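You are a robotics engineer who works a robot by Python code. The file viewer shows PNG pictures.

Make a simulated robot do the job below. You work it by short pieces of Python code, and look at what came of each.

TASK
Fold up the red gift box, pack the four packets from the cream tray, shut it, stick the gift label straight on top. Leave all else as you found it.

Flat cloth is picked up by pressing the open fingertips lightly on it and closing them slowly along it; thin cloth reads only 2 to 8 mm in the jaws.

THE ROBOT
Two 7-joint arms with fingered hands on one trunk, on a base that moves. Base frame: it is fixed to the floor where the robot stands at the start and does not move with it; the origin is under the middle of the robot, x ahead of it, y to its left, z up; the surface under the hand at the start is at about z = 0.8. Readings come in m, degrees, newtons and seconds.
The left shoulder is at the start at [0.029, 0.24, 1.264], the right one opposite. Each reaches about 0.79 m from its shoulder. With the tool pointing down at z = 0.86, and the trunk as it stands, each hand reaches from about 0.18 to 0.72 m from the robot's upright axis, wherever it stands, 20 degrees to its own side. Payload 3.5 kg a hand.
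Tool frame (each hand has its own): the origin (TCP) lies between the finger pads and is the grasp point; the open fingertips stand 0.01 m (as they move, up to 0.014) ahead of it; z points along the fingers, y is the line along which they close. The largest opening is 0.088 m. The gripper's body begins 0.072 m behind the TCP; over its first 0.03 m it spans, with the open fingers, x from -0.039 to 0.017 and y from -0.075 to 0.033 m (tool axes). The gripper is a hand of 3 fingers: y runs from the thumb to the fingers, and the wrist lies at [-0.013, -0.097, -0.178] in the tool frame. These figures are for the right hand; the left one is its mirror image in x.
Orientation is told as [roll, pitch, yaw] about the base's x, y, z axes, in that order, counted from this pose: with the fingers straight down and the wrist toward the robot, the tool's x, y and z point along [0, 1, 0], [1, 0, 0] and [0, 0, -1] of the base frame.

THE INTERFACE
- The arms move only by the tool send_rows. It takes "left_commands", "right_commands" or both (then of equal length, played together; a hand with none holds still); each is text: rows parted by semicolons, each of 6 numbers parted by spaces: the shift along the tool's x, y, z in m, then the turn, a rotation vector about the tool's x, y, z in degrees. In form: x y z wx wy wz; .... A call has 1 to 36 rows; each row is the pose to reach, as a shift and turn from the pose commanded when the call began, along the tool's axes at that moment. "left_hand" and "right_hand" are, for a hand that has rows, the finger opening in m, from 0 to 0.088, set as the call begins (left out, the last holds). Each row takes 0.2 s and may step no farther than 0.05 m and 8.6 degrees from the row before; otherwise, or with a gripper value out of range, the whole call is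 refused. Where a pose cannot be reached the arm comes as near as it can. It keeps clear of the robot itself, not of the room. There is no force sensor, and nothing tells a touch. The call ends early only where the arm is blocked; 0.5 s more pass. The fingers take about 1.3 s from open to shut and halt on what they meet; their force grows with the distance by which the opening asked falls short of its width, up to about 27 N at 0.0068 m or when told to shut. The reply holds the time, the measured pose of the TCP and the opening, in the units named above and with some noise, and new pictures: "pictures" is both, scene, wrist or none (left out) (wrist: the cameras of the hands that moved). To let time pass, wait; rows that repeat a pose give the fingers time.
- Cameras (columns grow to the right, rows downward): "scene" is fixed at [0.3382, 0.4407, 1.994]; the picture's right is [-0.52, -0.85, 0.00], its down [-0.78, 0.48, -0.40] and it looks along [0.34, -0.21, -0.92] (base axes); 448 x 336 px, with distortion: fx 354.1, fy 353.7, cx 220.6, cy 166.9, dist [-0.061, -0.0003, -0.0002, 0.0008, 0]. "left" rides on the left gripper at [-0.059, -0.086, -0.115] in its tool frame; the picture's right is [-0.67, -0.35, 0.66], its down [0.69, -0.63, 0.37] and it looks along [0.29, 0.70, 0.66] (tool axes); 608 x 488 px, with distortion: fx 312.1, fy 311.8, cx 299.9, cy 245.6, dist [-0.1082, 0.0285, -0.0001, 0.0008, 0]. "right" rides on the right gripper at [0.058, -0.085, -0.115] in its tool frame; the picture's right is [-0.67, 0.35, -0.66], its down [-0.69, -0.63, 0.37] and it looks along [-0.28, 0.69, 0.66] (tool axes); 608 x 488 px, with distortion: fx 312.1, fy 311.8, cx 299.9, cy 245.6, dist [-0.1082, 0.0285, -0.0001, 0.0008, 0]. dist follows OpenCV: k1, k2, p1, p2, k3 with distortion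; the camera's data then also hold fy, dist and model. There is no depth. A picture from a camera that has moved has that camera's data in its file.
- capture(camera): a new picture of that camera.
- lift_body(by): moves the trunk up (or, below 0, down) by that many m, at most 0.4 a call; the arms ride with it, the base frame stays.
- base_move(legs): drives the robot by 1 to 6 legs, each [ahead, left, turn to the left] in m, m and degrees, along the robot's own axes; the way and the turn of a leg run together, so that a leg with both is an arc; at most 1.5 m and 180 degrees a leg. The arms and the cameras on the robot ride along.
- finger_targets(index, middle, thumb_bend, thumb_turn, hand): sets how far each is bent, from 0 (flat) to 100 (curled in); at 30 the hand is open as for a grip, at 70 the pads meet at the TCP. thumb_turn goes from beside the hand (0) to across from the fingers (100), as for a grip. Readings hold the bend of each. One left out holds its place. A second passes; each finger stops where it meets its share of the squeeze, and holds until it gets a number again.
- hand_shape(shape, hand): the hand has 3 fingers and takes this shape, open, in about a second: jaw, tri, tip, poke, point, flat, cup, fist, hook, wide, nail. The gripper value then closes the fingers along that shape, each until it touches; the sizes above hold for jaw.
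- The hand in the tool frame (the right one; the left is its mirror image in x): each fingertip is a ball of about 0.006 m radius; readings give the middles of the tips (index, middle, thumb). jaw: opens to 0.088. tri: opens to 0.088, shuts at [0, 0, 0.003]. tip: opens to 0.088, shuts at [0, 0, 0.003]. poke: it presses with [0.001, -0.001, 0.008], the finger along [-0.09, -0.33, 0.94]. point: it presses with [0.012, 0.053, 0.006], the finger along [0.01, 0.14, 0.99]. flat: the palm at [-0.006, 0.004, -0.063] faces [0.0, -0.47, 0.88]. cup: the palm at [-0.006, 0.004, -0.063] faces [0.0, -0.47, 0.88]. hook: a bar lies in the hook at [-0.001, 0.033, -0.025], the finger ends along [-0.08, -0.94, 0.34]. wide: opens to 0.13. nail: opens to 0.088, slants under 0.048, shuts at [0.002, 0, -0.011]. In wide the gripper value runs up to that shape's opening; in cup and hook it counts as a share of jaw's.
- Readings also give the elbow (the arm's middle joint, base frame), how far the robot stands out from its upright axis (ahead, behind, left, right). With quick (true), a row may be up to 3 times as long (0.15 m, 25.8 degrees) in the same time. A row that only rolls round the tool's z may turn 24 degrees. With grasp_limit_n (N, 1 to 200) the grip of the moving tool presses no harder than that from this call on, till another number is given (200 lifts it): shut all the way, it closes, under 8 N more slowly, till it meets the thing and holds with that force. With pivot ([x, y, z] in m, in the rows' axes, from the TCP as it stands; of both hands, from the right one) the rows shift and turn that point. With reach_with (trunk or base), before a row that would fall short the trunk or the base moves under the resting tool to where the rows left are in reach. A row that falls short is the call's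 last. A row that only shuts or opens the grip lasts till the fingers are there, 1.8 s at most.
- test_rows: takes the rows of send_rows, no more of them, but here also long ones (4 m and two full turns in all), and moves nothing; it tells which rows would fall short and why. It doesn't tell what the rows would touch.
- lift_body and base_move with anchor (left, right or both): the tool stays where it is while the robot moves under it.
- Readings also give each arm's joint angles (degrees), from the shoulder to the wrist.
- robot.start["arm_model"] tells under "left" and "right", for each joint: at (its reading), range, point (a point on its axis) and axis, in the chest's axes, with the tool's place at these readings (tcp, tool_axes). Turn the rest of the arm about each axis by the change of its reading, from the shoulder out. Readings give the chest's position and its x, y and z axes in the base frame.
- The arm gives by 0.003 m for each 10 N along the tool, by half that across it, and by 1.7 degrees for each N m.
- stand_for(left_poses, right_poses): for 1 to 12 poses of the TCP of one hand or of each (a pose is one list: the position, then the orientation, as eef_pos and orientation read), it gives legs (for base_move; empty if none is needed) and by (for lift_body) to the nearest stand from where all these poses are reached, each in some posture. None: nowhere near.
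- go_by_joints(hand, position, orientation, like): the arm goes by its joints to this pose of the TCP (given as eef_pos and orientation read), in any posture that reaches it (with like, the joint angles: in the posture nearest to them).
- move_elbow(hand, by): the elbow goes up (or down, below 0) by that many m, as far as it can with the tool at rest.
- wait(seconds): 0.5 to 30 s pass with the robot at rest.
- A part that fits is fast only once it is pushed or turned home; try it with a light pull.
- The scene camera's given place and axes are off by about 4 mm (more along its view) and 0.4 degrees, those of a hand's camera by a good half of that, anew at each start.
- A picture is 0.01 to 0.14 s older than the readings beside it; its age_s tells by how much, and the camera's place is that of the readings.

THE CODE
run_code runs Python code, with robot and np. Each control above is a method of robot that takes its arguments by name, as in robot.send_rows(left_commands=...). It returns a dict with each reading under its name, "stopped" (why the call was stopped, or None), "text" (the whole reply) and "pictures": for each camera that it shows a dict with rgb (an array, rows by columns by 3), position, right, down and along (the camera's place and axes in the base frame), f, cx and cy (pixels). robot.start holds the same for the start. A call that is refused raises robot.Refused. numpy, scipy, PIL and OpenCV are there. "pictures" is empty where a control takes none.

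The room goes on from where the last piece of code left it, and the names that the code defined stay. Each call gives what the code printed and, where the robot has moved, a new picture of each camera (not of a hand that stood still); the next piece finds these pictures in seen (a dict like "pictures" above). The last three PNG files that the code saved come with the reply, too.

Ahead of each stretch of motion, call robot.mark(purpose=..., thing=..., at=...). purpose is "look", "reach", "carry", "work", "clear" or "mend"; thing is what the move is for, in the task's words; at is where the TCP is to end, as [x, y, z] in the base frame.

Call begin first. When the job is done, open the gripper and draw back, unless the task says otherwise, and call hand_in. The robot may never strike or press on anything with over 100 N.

Request:
begin()

```text
The code runs in /workdir/runs/start0.
clock: 0.0
left_eef_pos: [0.3894, 0.112, 1.055]
left_orientation: [0.0, 0.1, 0.0]
left_finger_gap: 0.0877
left_shape: jaw
left_bend: [30.0, 30.0, 30.0, 97.0]
left_fingertips: [[-0.0048, 0.049, 0.0028], [0.0091, 0.0501, 0.003], [-0.0002, -0.0494, 0.0006]]
left_joint angles: [22.6, -6.8, -15.7, 133.2, 57.3, -162.8, 84.7]
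left_elbow: [0.1473, 0.1868, 0.9935]
right_eef_pos: [0.5042, -0.2684, 0.9999]
right_orientation: [0.0, 0.1, 0.0]
right_finger_gap: 0.0873
right_shape: jaw
right_bend: [30.0, 30.0, 30.0, 97.0]
right_fingertips: [[0.0051, 0.049, 0.0024], [-0.0092, 0.0496, 0.0032], [0.0, -0.0514, 0.0012]]
right_joint angles: [25.7, 14.2, 5.4, 109.2, 51.2, -117.5, 45.6]
right_elbow: [0.1801, -0.3024, 1.0054]
trunk travel left (down, up): [-0.339, 0.116]
robot x, y, heading: [0.001, 0.0004, -0.2]
stands out: [0.569, 0.23, 0.305, 0.36]
chest position: [-0.0164, -0.0014, 1.2633]
chest axes: [[0.9992, 0.0, -0.0392], [0.0, 1.0, 0.0006], [0.0392, -0.0006, 0.9992]]
at 0 s; pictures: scene, right, left
```

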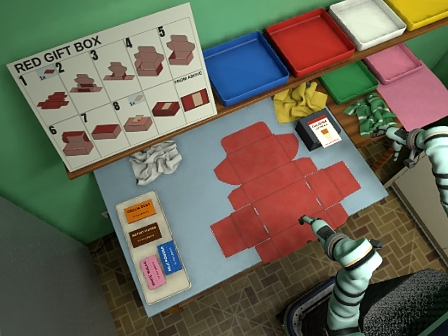

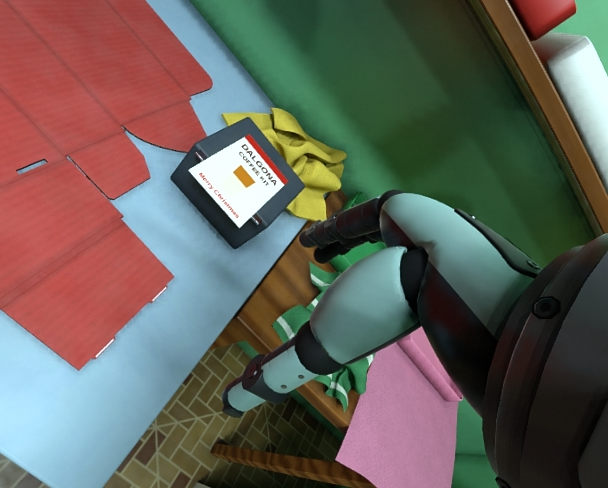

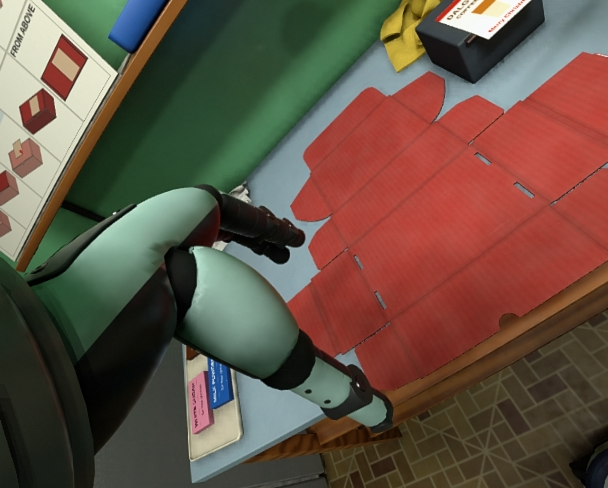

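```python
import cv2, json
from PIL import Image
S=robot.start
print(S.keys())
for k,v in S['pictures'].items():
    print(k,{a:b for a,b in v.items() if a!='rgb'})
print(json.dumps(S['arm_model'],default=str))
def up(img,box,sc,name):
    x0,y0,x1,y1=box
    c=cv2.resize(np.ascontiguousarray(img[y0:y1,x0:x1]),None,fx=sc,fy=sc,interpolation=cv2.INTER_CUBIC)
    Image.fromarray(c).save(name)
def avg(cam,n=8):
    ps=[robot.capture(camera=cam) for i in range(n)]
    return ps
r=robot.capture(camera='scene')
print(r.keys())
up(S['pictures']['scene']['rgb'],(0,0,230,180),5,'a.png')
up(S['pictures']['scene']['rgb'],(190,90,380,280),5,'b.png')
up(S['pictures']['scene']['rgb'],(100,180,220,320),7,'c.png')
```

```text
dict_keys(['stopped', 'text', 'clock', 'left_eef_pos', 'left_orientation', 'left_finger_gap', 'left_shape', 'left_bend', 'left_fingertips', 'left_joint angles', 'left_elbow', 'right_eef_pos', 'right_orientation', 'right_finger_gap', 'right_shape', 'right_bend', 'right_fingertips', 'right_joint angles', 'right_elbow', 'trunk travel left (down, up)', 'robot x, y, heading', 'stands out', 'chest position', 'chest axes', 'pictures', 'arm_model'])
scene {'position': array([0.3382, 0.4407, 1.994 ]), 'right': array([-0.5194, -0.8545,  0.    ]), 'down': array([-0.7823,  0.4755, -0.4024]), 'along': array([ 0.3438, -0.209 , -0.9155]), 'f': 354.1, 'cx': 220.6, 'cy': 166.9, 'fy': 353.7, 'dist': array([-0.061 , -0.0003, -0.0002,  0.0008,  0.    ]), 'model': 'radial', 'age_s': 0.037}
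right {'position': array([ 0.4193, -0.2095,  1.1149]), 'right': array([ 0.3502, -0.6706,  0.6539]), 'down': array([-0.6298, -0.6854, -0.3655]), 'along': array([ 0.6933, -0.2838, -0.6624]), 'f': 312.1, 'cx': 299.9, 'cy': 245.6, 'fy': 311.8, 'dist': array([-1.082e-01,  2.850e-02, -1.000e-04,  8.000e-04,  0.000e+00]), 'model': 'radial', 'age_s': 0.045}
left {'position': array([0.3042, 0.0554, 1.1702]), 'right': array([-0.3487, -0.6699, -0.6555]), 'down': array([-0.6302,  0.6852, -0.3651]), 'along': array([ 0.6938,  0.2858, -0.6611]), 'f': 312.1, 'cx': 299.9, 'cy': 245.6, 'fy': 311.8, 'dist': array([-1.082e-01,  2.850e-02, -1.000e-04,  8.000e-04,  0.000e+00]), 'model': 'radial', 'age_s': 0.015}
{"left": {"at": [22.57, -6.85, -15.65, 133.22, 57.27, -162.82, 84.74], "range": [[-66.0, 170.0], [-23.0, 147.0], [-147.0, 147.0], [2.0, 144.0], [-164.0, 164.0], [-164.0, 164.0], [-172.0, 172.0]], "point": [[0.0376, 0.1738, 0.001], [0.0453, 0.2407, 0.0025], [0.0771, 0.228, -0.0811], [0.1758, 0.1876, -0.2652], [0.2343, 0.1611, -0.194], [0.3073, 0.1268, -0.0171], [0.3421, 0.1267, -0.0597]], "axis": [[0.0005, -0.9555, -0.2949], [0.9227, -0.1132, 0.3685], [-0.3523, 0.1405, 0.9253], [-0.3997, -0.9166, -0.013], [-0.3754, 0.1766, -0.9099], [-0.9841, -0.0794, -0.1591], [-0.6334, 0.0005, 0.7738]], "slides": [false, false, false, false, false, false, false], "tcp": [0.4112, 0.114, -0.1909], "tool_axes": [[0.0, 1.0, -0.0006], [0.9992, 0.0, 0.0401], [0.0401, -0.0006, -0.9992]]}, "right": {"at": [25.68, 14.2, 5.4, 109.19, 51.19, -117.46, 45.56], "range": [[-66.0, 170.0], [-23.0, 147.0], [-147.0, 147.0], [2.0, 144.0], [-164.0, 164.0], [-164.0, 164.0], [-172.0, 172.0]], "point": [[0.0376, -0.1722, 0.0012], [0.0462, -0.239, 0.0032], [0.0855, -0.2586, -0.0758], [0.203, -0.3032, -0.2475], [0.2879, -0.2991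, -0.2031], [0.4251, -0.2785, -0.0669], [0.46, -0.2785, -0.1095]], "axis": [[-0.0006, -0.9552, 0.2961], [-0.9005, -0.1283, -0.4156], [0.4344, -0.2167, -0.8743], [-0.0627, -0.9755, 0.2107], [0.7058, 0.1059, 0.7004], [0.7952, -0.6064, 0.0045], [0.633, -0.0006, -0.7742]], "slides": [false, false, false, false, false, false, false], "tcp": [0.529, -0.266, -0.2408], "tool_axes": [[0.0002, 1.0, -0.0006], [0.9992, -0.0002, 0.0396], [0.0396, -0.0006, -0.9992]]}}
dict_keys(['stopped', 'text', 'taken', 'pictures'])
at 0 s; pictures: a.png, b.png, c.png
```

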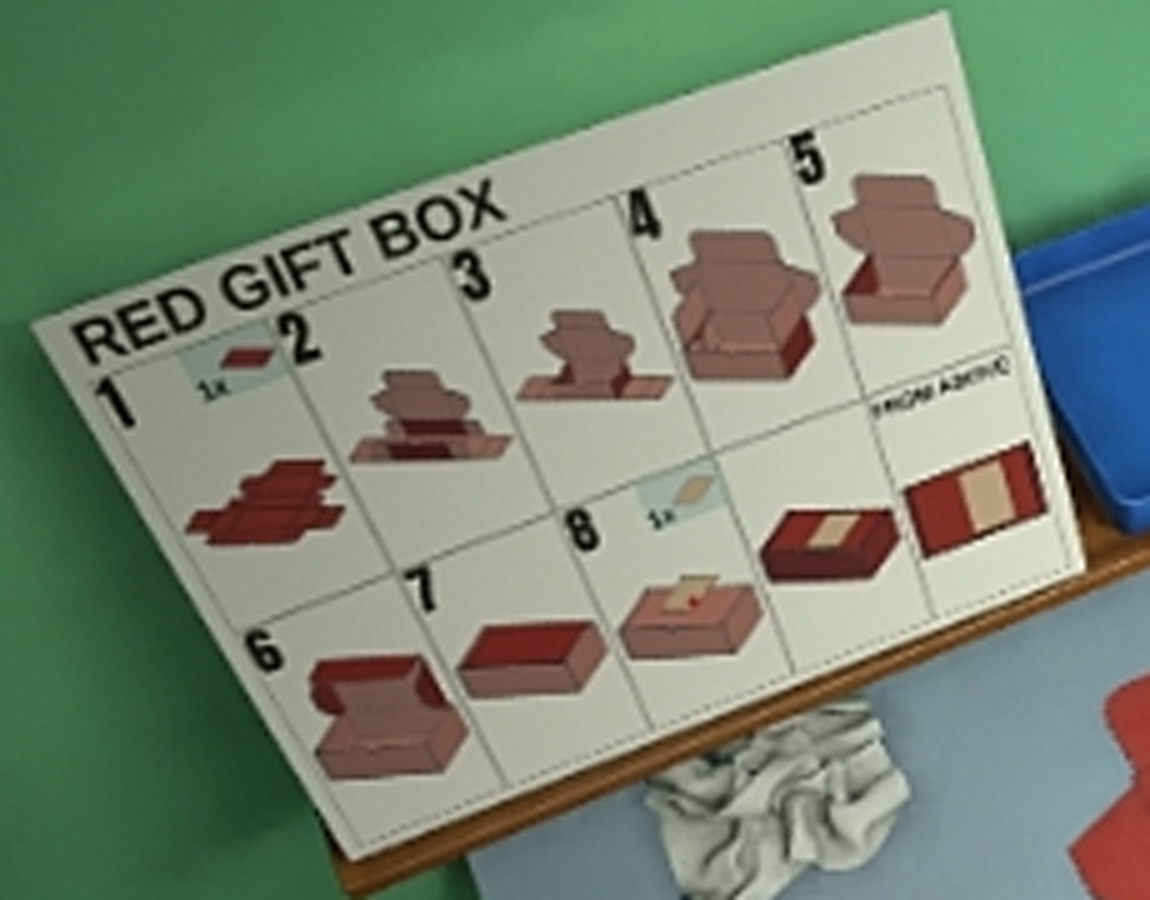

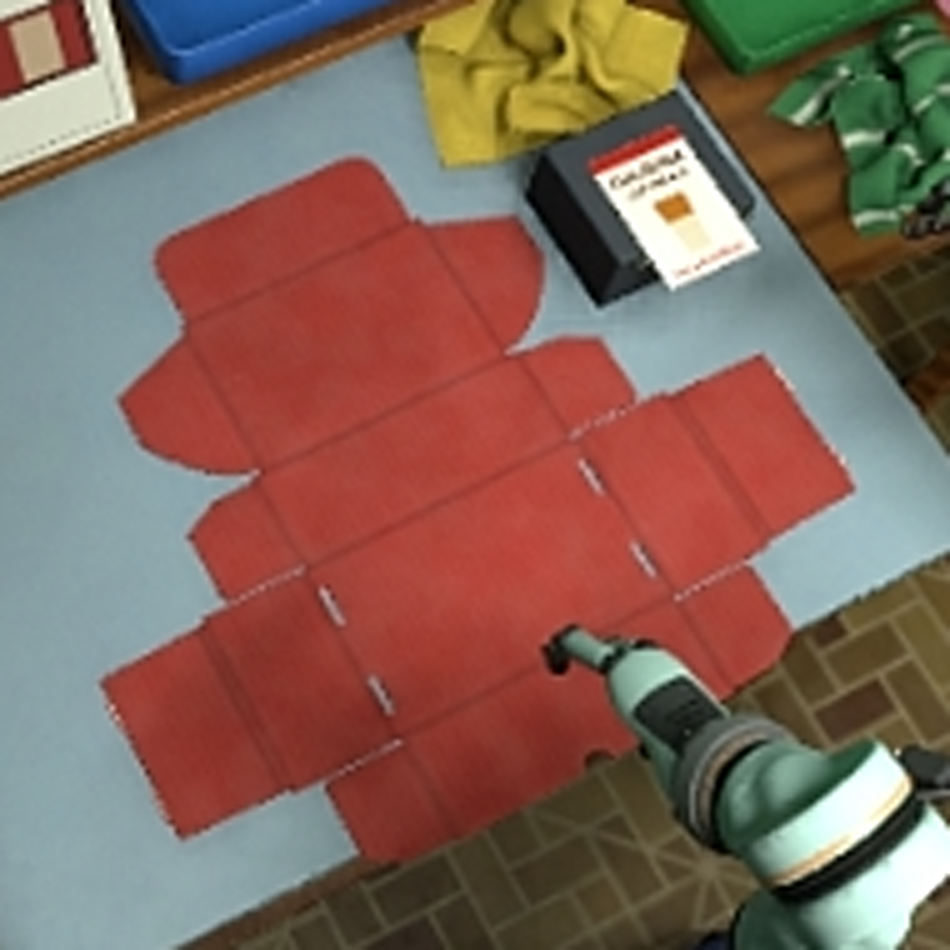

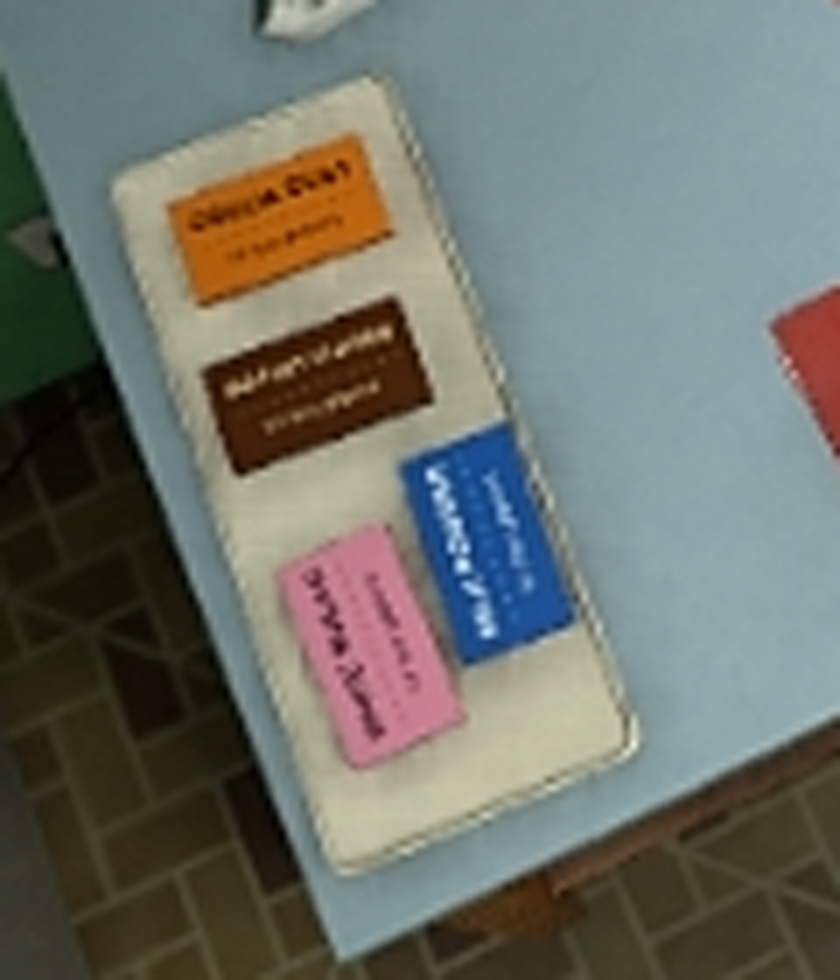

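```python
from scipy.spatial.transform import Rotation as Rot
np.set_printoptions(precision=4,suppress=True,linewidth=160)
def KD(p):
    return np.array([[p['f'],0,p['cx']],[0,p.get('fy',p['f']),p['cy']],[0,0,1.]]),np.array(p['dist'],float)
def CR(p):
    R=np.array([p['right'],p['down'],p['along']],float)
    u,s,vt=np.linalg.svd(R); return u@vt
def proj(p,X):
    X=np.asarray(X,float); sh=X.shape
    Xc=(X.reshape(-1,3)-p['position'])@CR(p).T
    z=np.maximum(Xc[:,2],1e-4)
    x=Xc[:,0]/z;y=Xc[:,1]/z
    k1,k2,p1,p2,k3=p['dist']; r2=x*x+y*y
    d=1+k1*r2+k2*r2*r2+k3*r2**3
    xd=x*d+2*p1*x*y+p2*(r2+2*x*x); yd=y*d+p1*(r2+2*y*y)+2*p2*x*y
    uv=np.stack([p['f']*xd+p['cx'],p['fy']*yd+p['cy']],1)
    uv[(r2>3)|(Xc[:,2]<1e-3)]=-1e4
    return uv.reshape(sh[:-1]+(2,))
def ray(p,uv):
    K,D=KD(p)
    q=cv2.undistortPointsIter(np.array(uv,float).reshape(-1,1,2),K,D,None,None,(3,50,1e-9)).reshape(-1,2)
    d=np.c_[q,np.ones(len(q))]@CR(p)
    return d/np.linalg.norm(d,axis=1,keepdims=True)
def onz(p,uv,z):
    d=ray(p,uv); t=(z-p['position'][2])/d[:,2]
    return p['position']+d*t[:,None]
def tri(pl):
    A=np.zeros((3,3));b=np.zeros(3)
    for p,uv in pl:
        d=ray(p,uv)[0];M=np.eye(3)-np.outer(d,d);A+=M;b+=M@p['position']
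    X=np.linalg.solve(A,b)
    return X,[np.round(np.linalg.norm(proj(p,X)-np.array(uv)),1) for p,uv in pl]
def rect(p,z,xr,yr,res=0.0007,name=None,grid=0.05,img=None):
    # top view: up = +x, left = +y
    xs=np.arange(xr[1],xr[0],-res);ys=np.arange(yr[1],yr[0],-res)
    Y,X=np.meshgrid(ys,xs)
    uv=proj(p,np.stack([X,Y,np.full_like(X,z)],-1)).astype(np.float32)
    im=cv2.remap(p['rgb'] if img is None else img,uv[...,0],uv[...,1],cv2.INTER_CUBIC)
    im=np.ascontiguousarray(np.clip(im,0,255).astype(np.uint8))
    if grid:
        for g in np.arange(np.ceil(xr[0]/grid)*grid,xr[1],grid):
            r=int(round((xr[1]-g)/res))
            for c in np.arange(np.ceil(yr[0]/grid)*grid,yr[1],grid):
                cc=int(round((yr[1]-c)/res)); cv2.drawMarker(im,(cc,r),(255,255,0),cv2.MARKER_CROSS,7,1)
            cv2.putText(im,'%.2f'%g,(2,r+4),cv2.FONT_HERSHEY_SIMPLEX,0.45,(255,255,0),1)
        for c in np.arange(np.ceil(yr[0]/grid)*grid,yr[1],grid):
            cc=int(round((yr[1]-c)/res)); cv2.putText(im,'%.2f'%c,(cc-18,12),cv2.FONT_HERSHEY_SIMPLEX,0.45,(255,255,0),1)
    if name: Image.fromarray(im).save(name)
    return im
def cap(cam,n=6):
    ps=[robot.capture(camera=cam)['pictures'][cam] for i in range(n)]
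    p=dict(ps[-1]); p['rgb']=np.mean([q['rgb'].astype(float) for q in ps],0).round().astype(np.uint8)
    for k in ['position','right','down','along']: p[k]=np.mean([q[k] for q in ps],0)
    return p
P0={c:cap(c,10) for c in ['scene','left','right']}
rect(P0['scene'],0.8,(0.25,0.85),(-0.35,0.7),0.0008,'a.png')
rect(P0['left'],0.8,(0.25,0.85),(-0.35,0.45),0.0007,'b.png')
rect(P0['right'],0.8,(0.25,0.85),(-0.35,0.45),0.0007,'c.png');
```

```text
at 0 s; pictures: a.png, b.png, c.png
```

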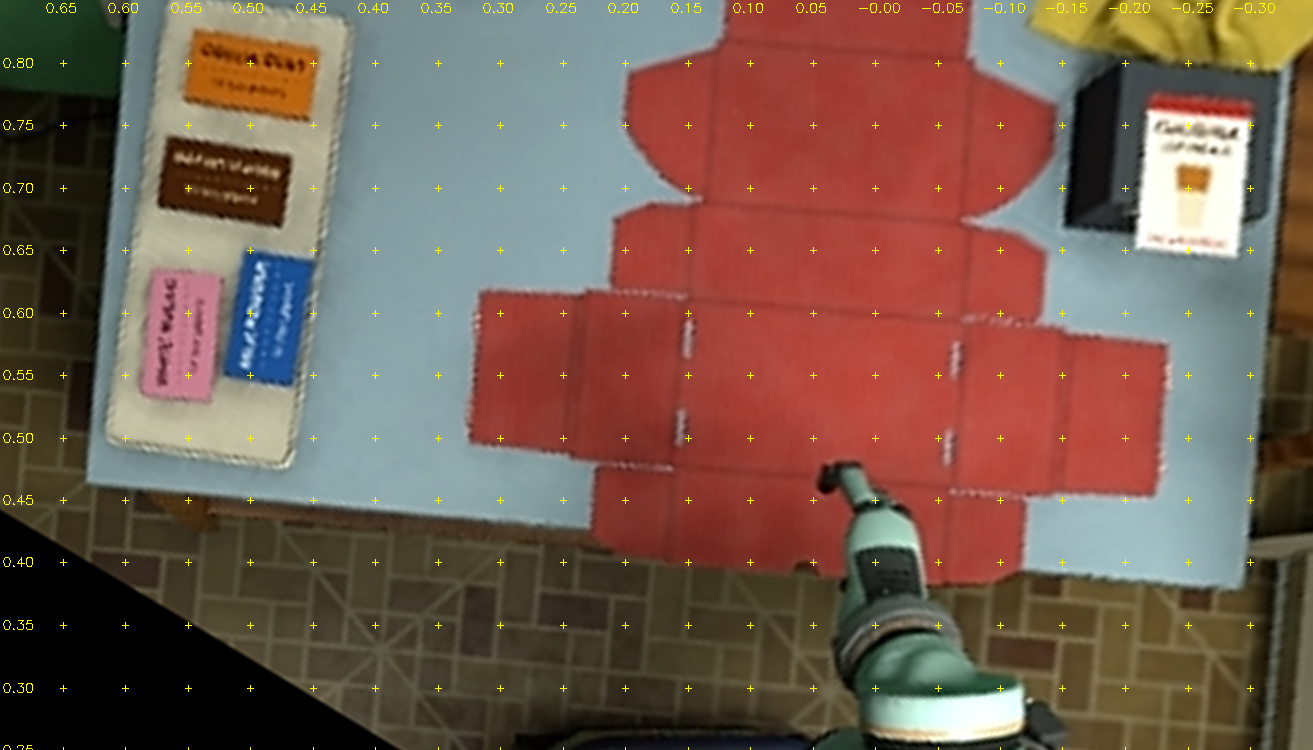

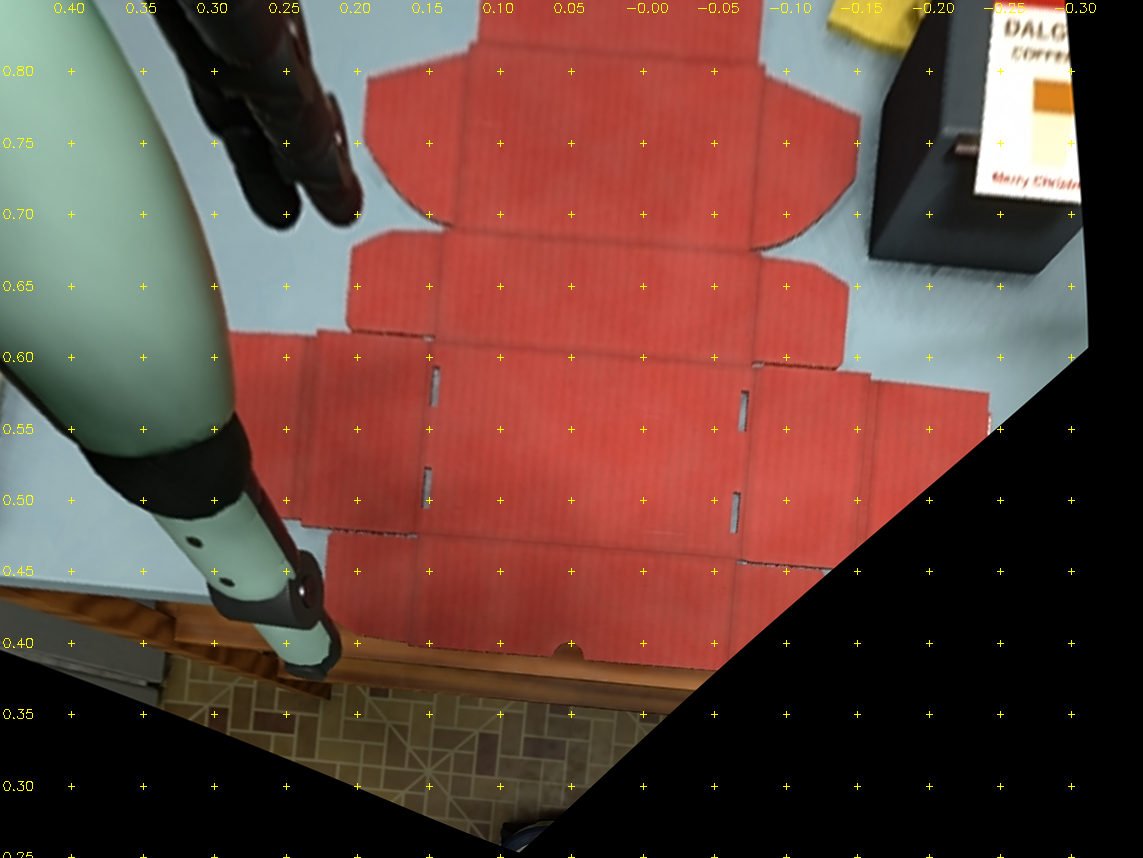

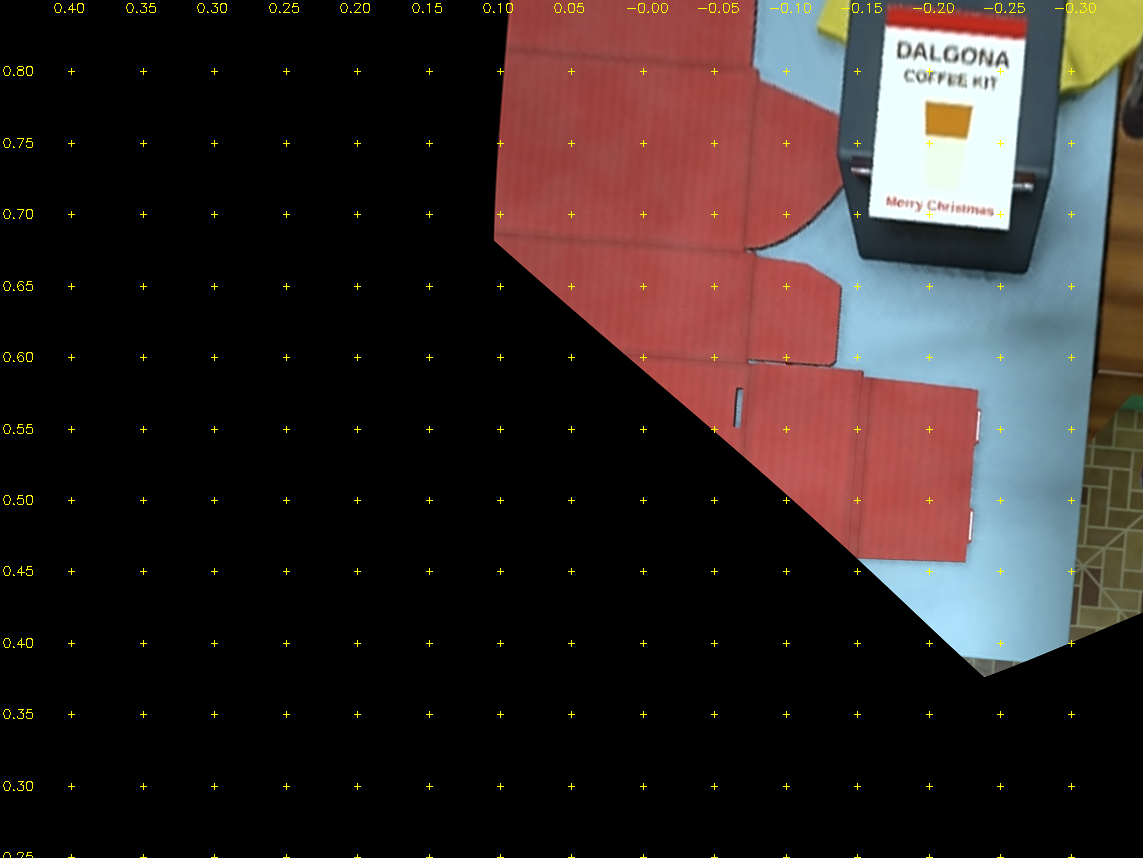

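```python
ps=cap('scene',30)
P0['scene']=ps
K,D=KD(ps)
src=np.array([[32,323],[947,12],[1085,570],[352,862]])/5.0-0.4
und=cv2.undistortPoints(src.reshape(-1,1,2),K,D,P=K).reshape(-1,2)
W,H=1500,1000
Hm=cv2.getPerspectiveTransform(np.float32([[0,0],[W,0],[W,H],[0,H]]),np.float32(und))
g=np.stack(np.meshgrid(np.arange(W),np.arange(H)),-1).astype(np.float32)
u=cv2.perspectiveTransform(g.reshape(-1,1,2),Hm).reshape(-1,2)
xn=np.c_[(u[:,0]-K[0,2])/K[0,0],(u[:,1]-K[1,2])/K[1,1],np.ones(len(u))]
uv=proj(ps,ps['position']+xn@CR(ps)).reshape(H,W,2).astype(np.float32)
Image.fromarray(cv2.remap(ps['rgb'],uv[...,0],uv[...,1],cv2.INTER_LANCZOS4)).save('a.png')
up(P0['left']['rgb'],(270,0,608,440),3,'b.png')
up(P0['right']['rgb'],(0,0,360,400),3,'c.png')
```

```text
at 0 s; pictures: a.png, b.png, c.png
```

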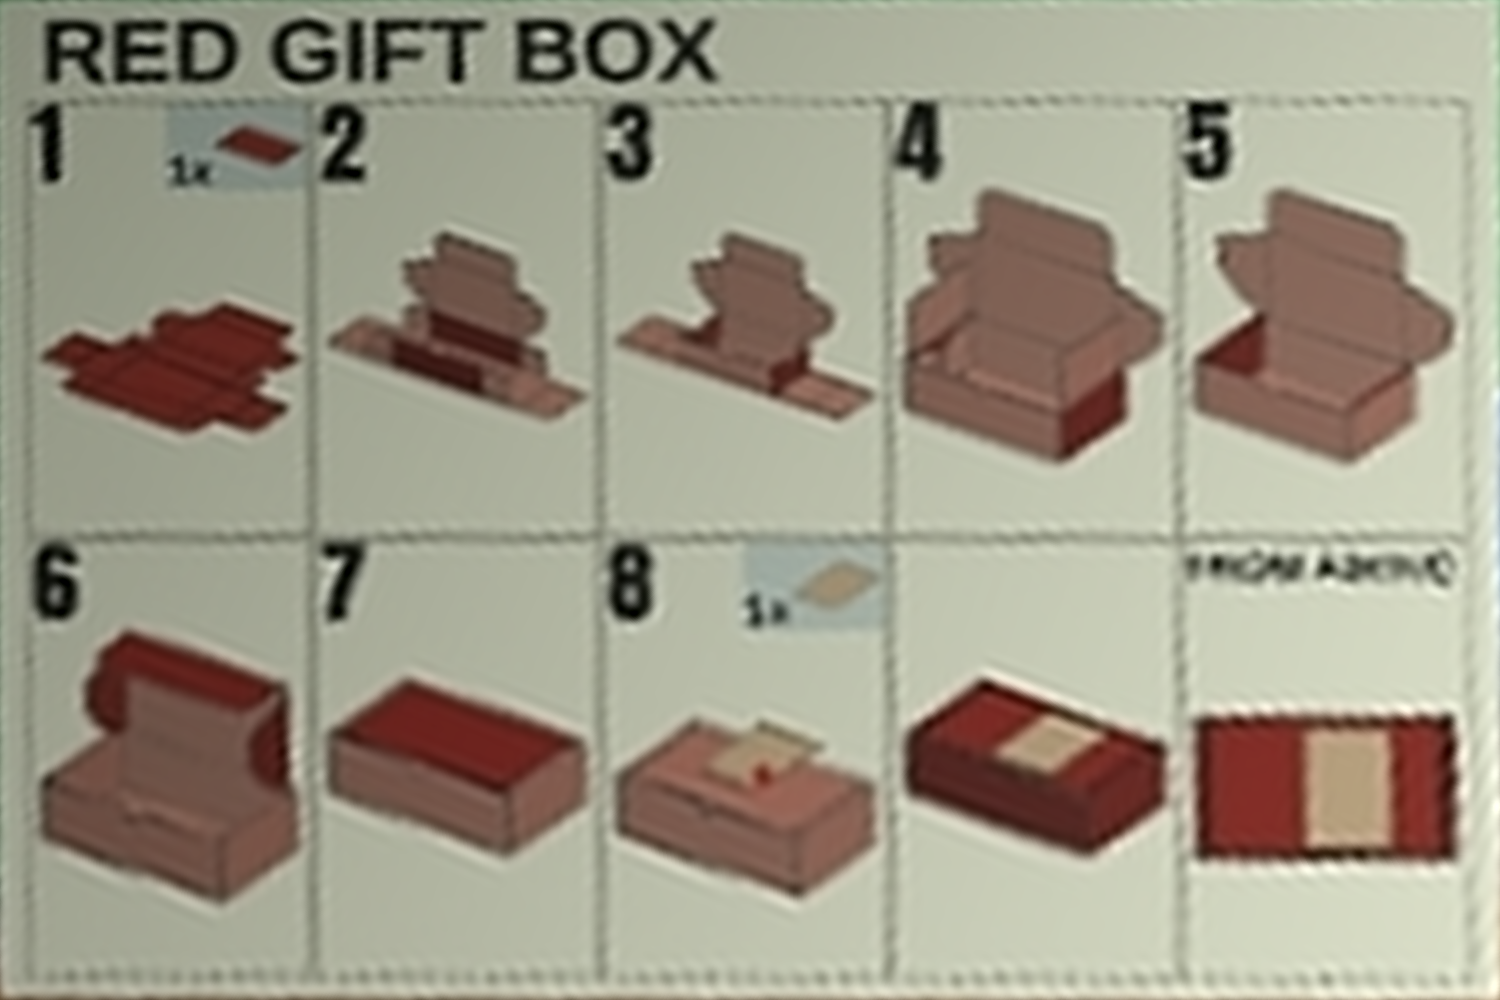

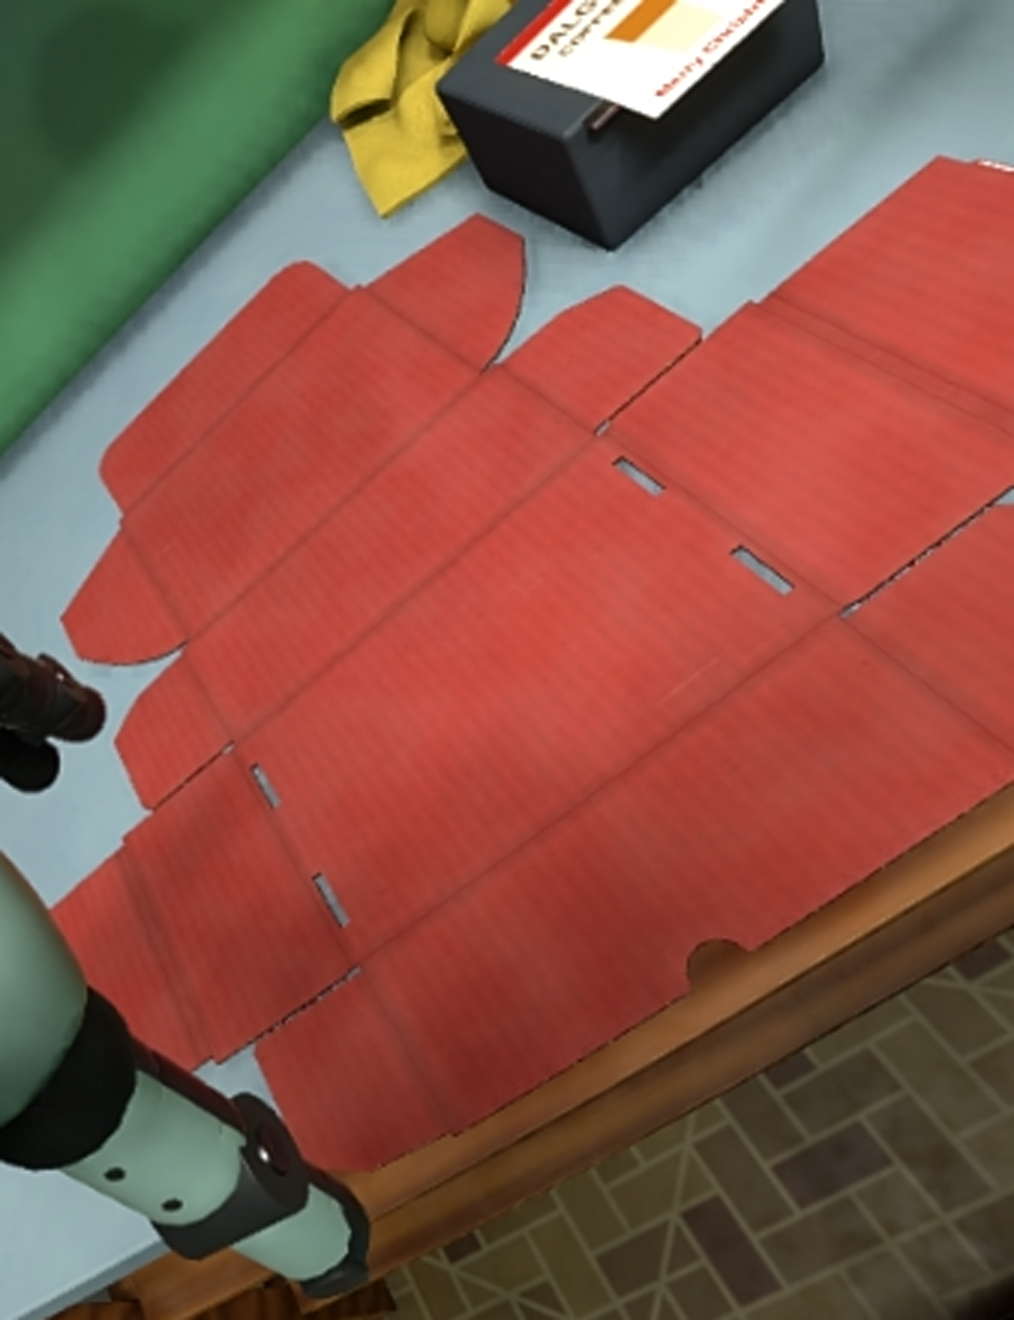

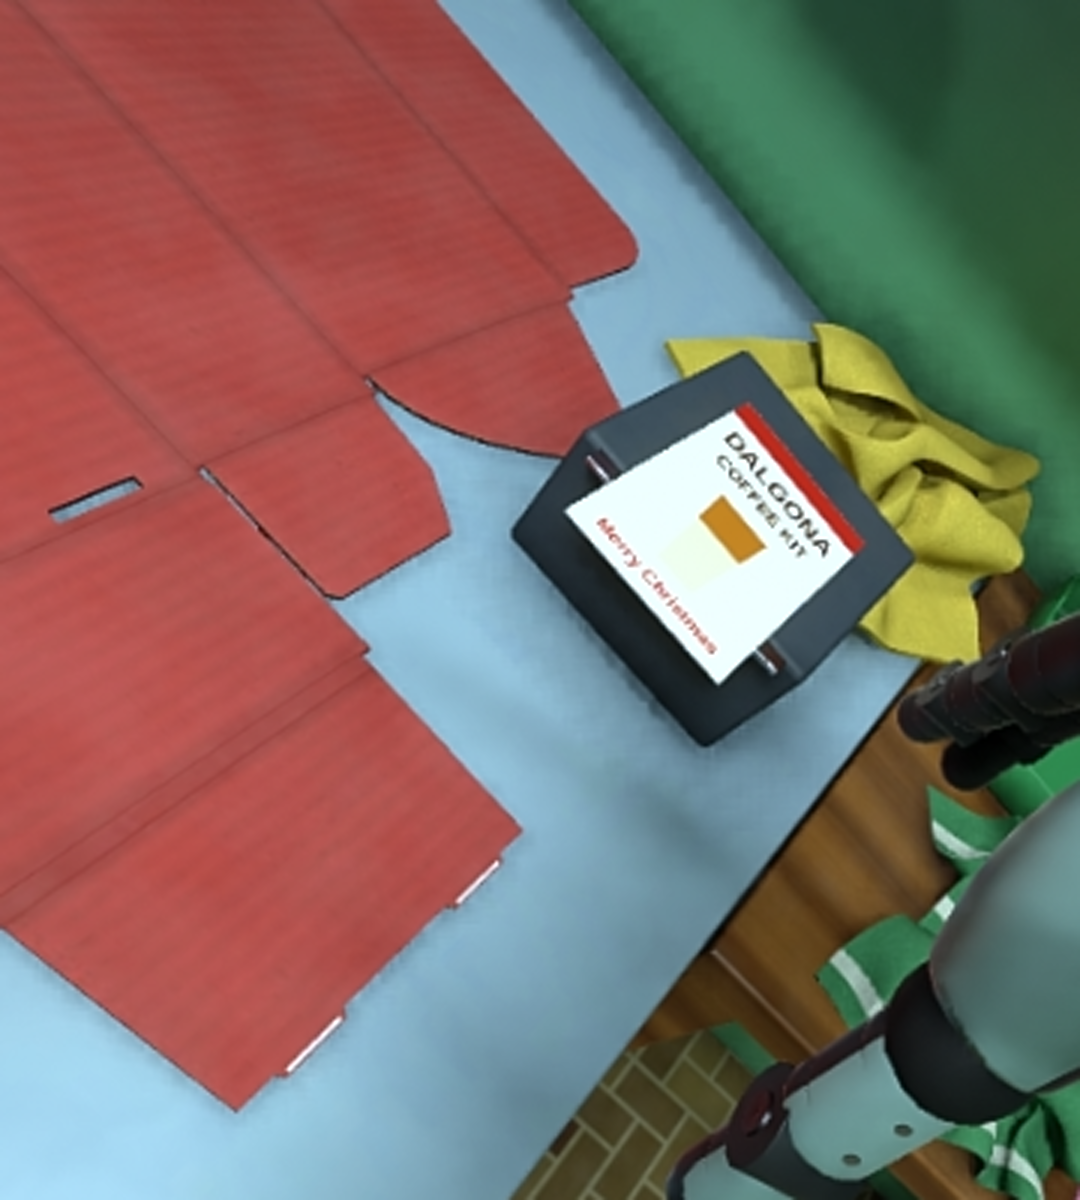

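```python
BX=dict(c=np.array([0.534,0.040]),a=np.radians(-4.5))
def b2w(q,B=None):
    B=B or BX
    q=np.asarray(q,float); c,s=np.cos(B['a']),np.sin(B['a'])
    return np.stack([B['c'][0]+c*q[...,0]-s*q[...,1],B['c'][1]+s*q[...,0]+c*q[...,1],q[...,2]],-1)
def w2b(X,B=None):
    B=B or BX
    X=np.asarray(X,float); c,s=np.cos(B['a']),np.sin(B['a'])
    dx=X[...,0]-B['c'][0];dy=X[...,1]-B['c'][1]
    return np.stack([c*dx+s*dy,-s*dx+c*dy,X[...,2]],-1)
def rectb(p,z,ur,vr,res=0.0005,name=None,grid=0.02,B=None,gain=1):
    us=np.arange(ur[1],ur[0],-res);vs=np.arange(vr[1],vr[0],-res)
    V,U=np.meshgrid(vs,us)
    uv=proj(p,b2w(np.stack([U,V,np.full_like(U,z)],-1),B)).astype(np.float32)
    im=cv2.remap(p['rgb'],uv[...,0],uv[...,1],cv2.INTER_CUBIC)
    im=np.ascontiguousarray(np.clip(im*float(gain),0,255).astype(np.uint8))
    if grid:
        gu=np.arange(np.ceil(ur[0]/grid),ur[1]/grid)*grid;gv=np.arange(np.ceil(vr[0]/grid),vr[1]/grid)*grid
        for g in gu:
            r=int(round((ur[1]-g)/res))
            for c in gv:
                cv2.circle(im,(int(round((vr[1]-c)/res)),r),1,(255,255,0),-1)
            cv2.putText(im,'%d'%round(g*1000),(2,r+4),cv2.FONT_HERSHEY_SIMPLEX,0.4,(255,255,0),1)
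        for c in gv:
            cv2.putText(im,'%d'%round(c*1000),(int(round((vr[1]-c)/res))-12,12),cv2.FONT_HERSHEY_SIMPLEX,0.4,(255,255,0),1)
    if name: Image.fromarray(im).save(name)
    return im
for c,n in zip(['scene','left','right'],'abc'):
    rectb(P0[c],0.803,(-0.17,0.38),(-0.32,0.32),0.0005,n+'.png')
```

```text
at 0 s; pictures: a.png, b.png, c.png
```

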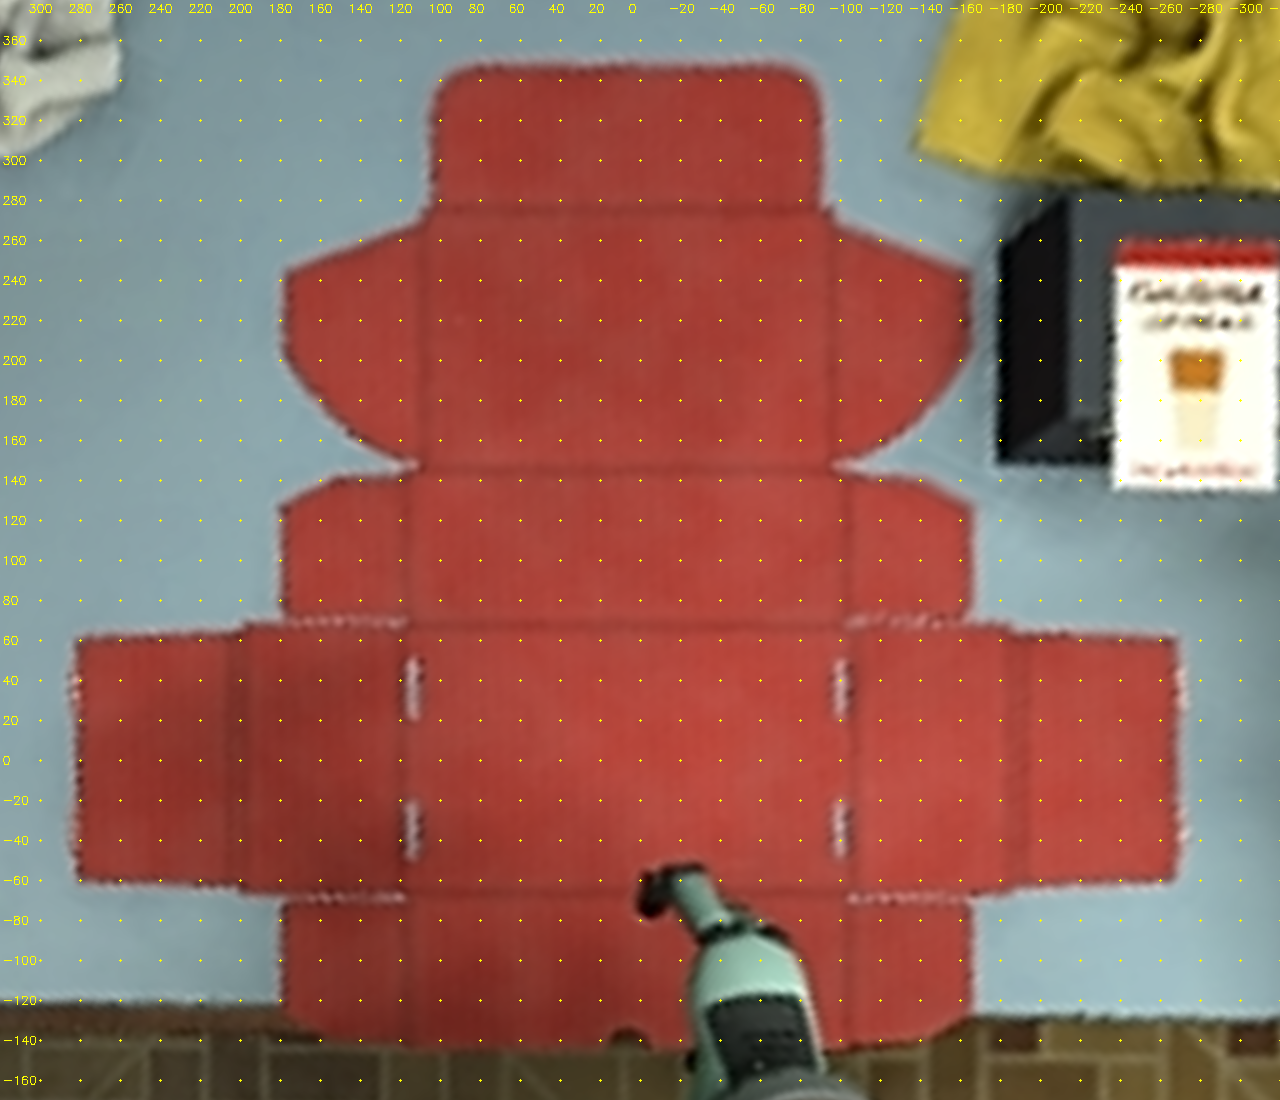

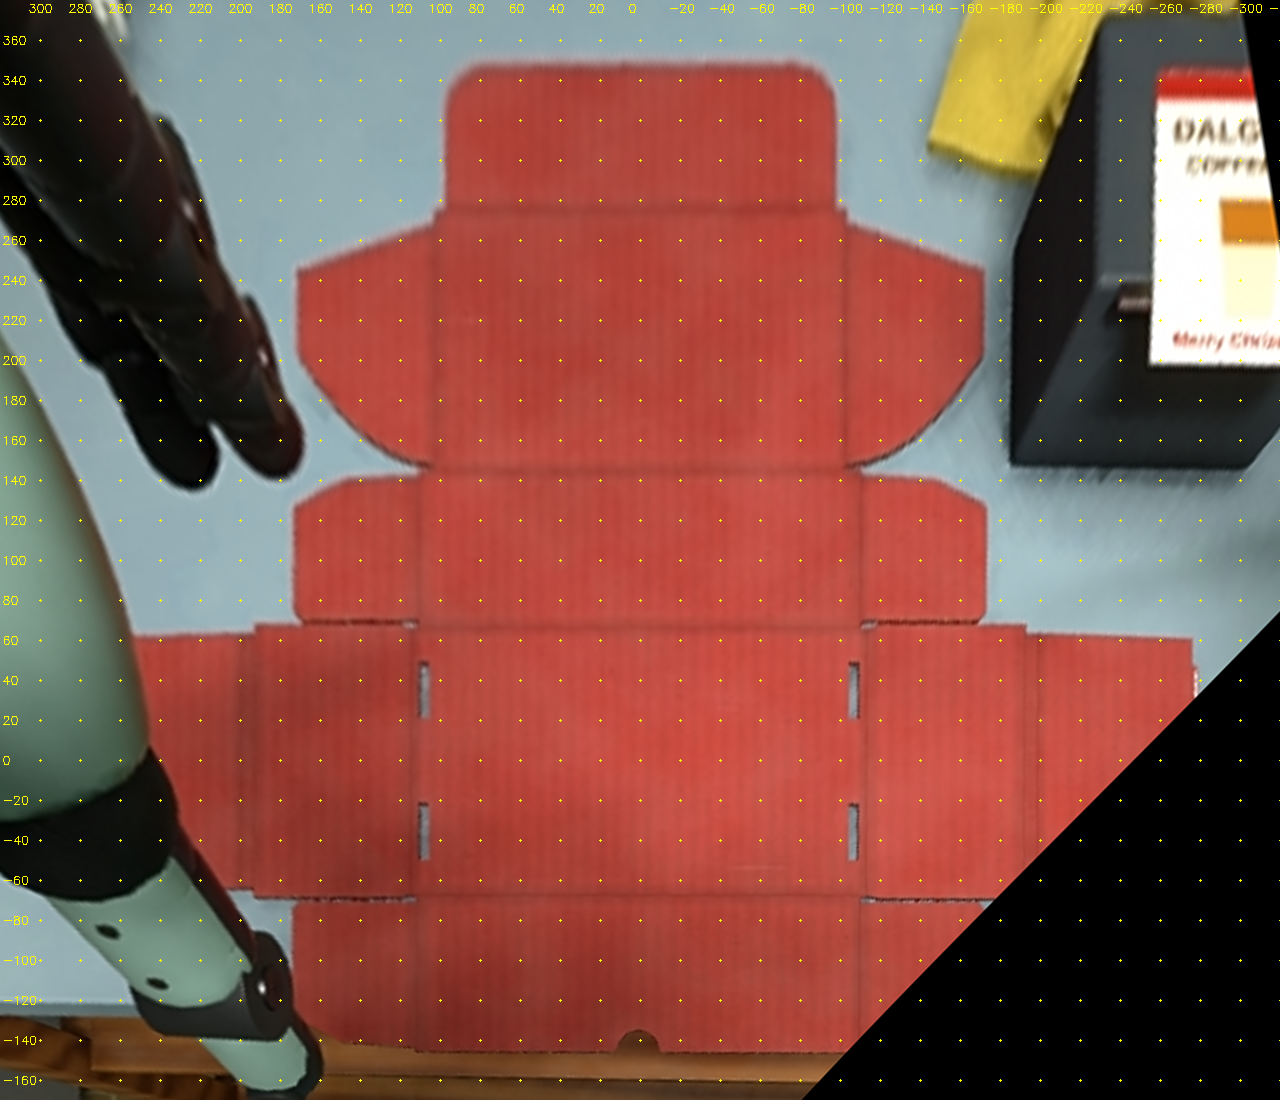

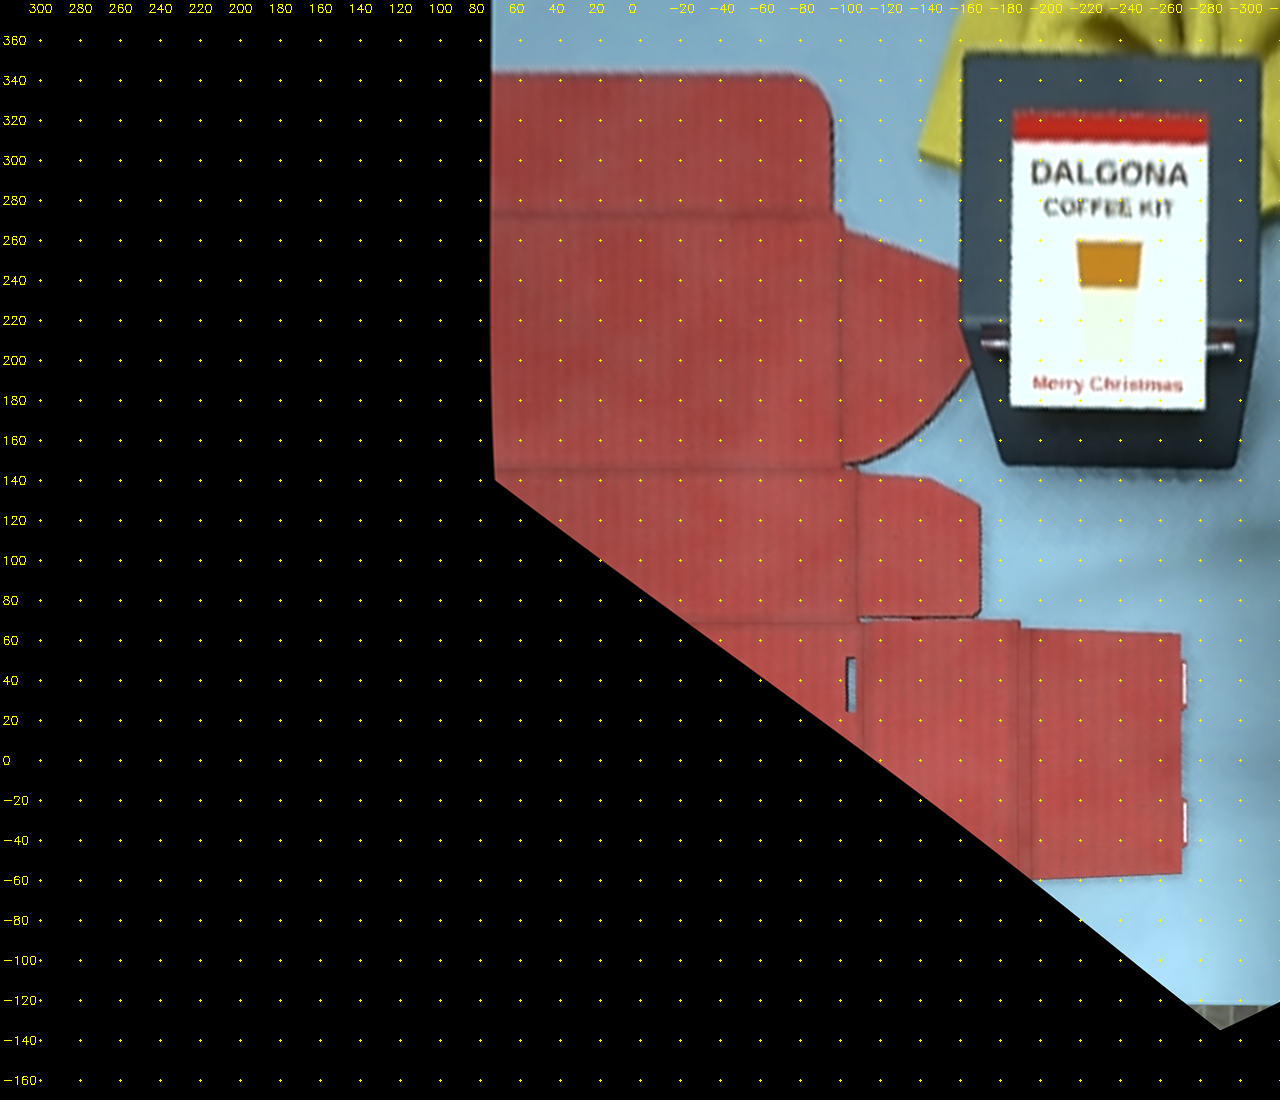

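```python
def gam(im,g=0.55): return (255*(im/255.)**g).astype(np.uint8)
up(gam(P0['right']['rgb']),(200,160,460,440),4,'a.png')
up(gam(P0['left']['rgb']),(150,160,410,450),4,'b.png')
up(gam(P0['scene']['rgb']),(280,100,448,336),5,'c.png')
print([m for m in dir(robot) if not m.startswith('_')])
```

```text
['Refused', 'start']
at 0 s; pictures: a.png, b.png, c.png
```

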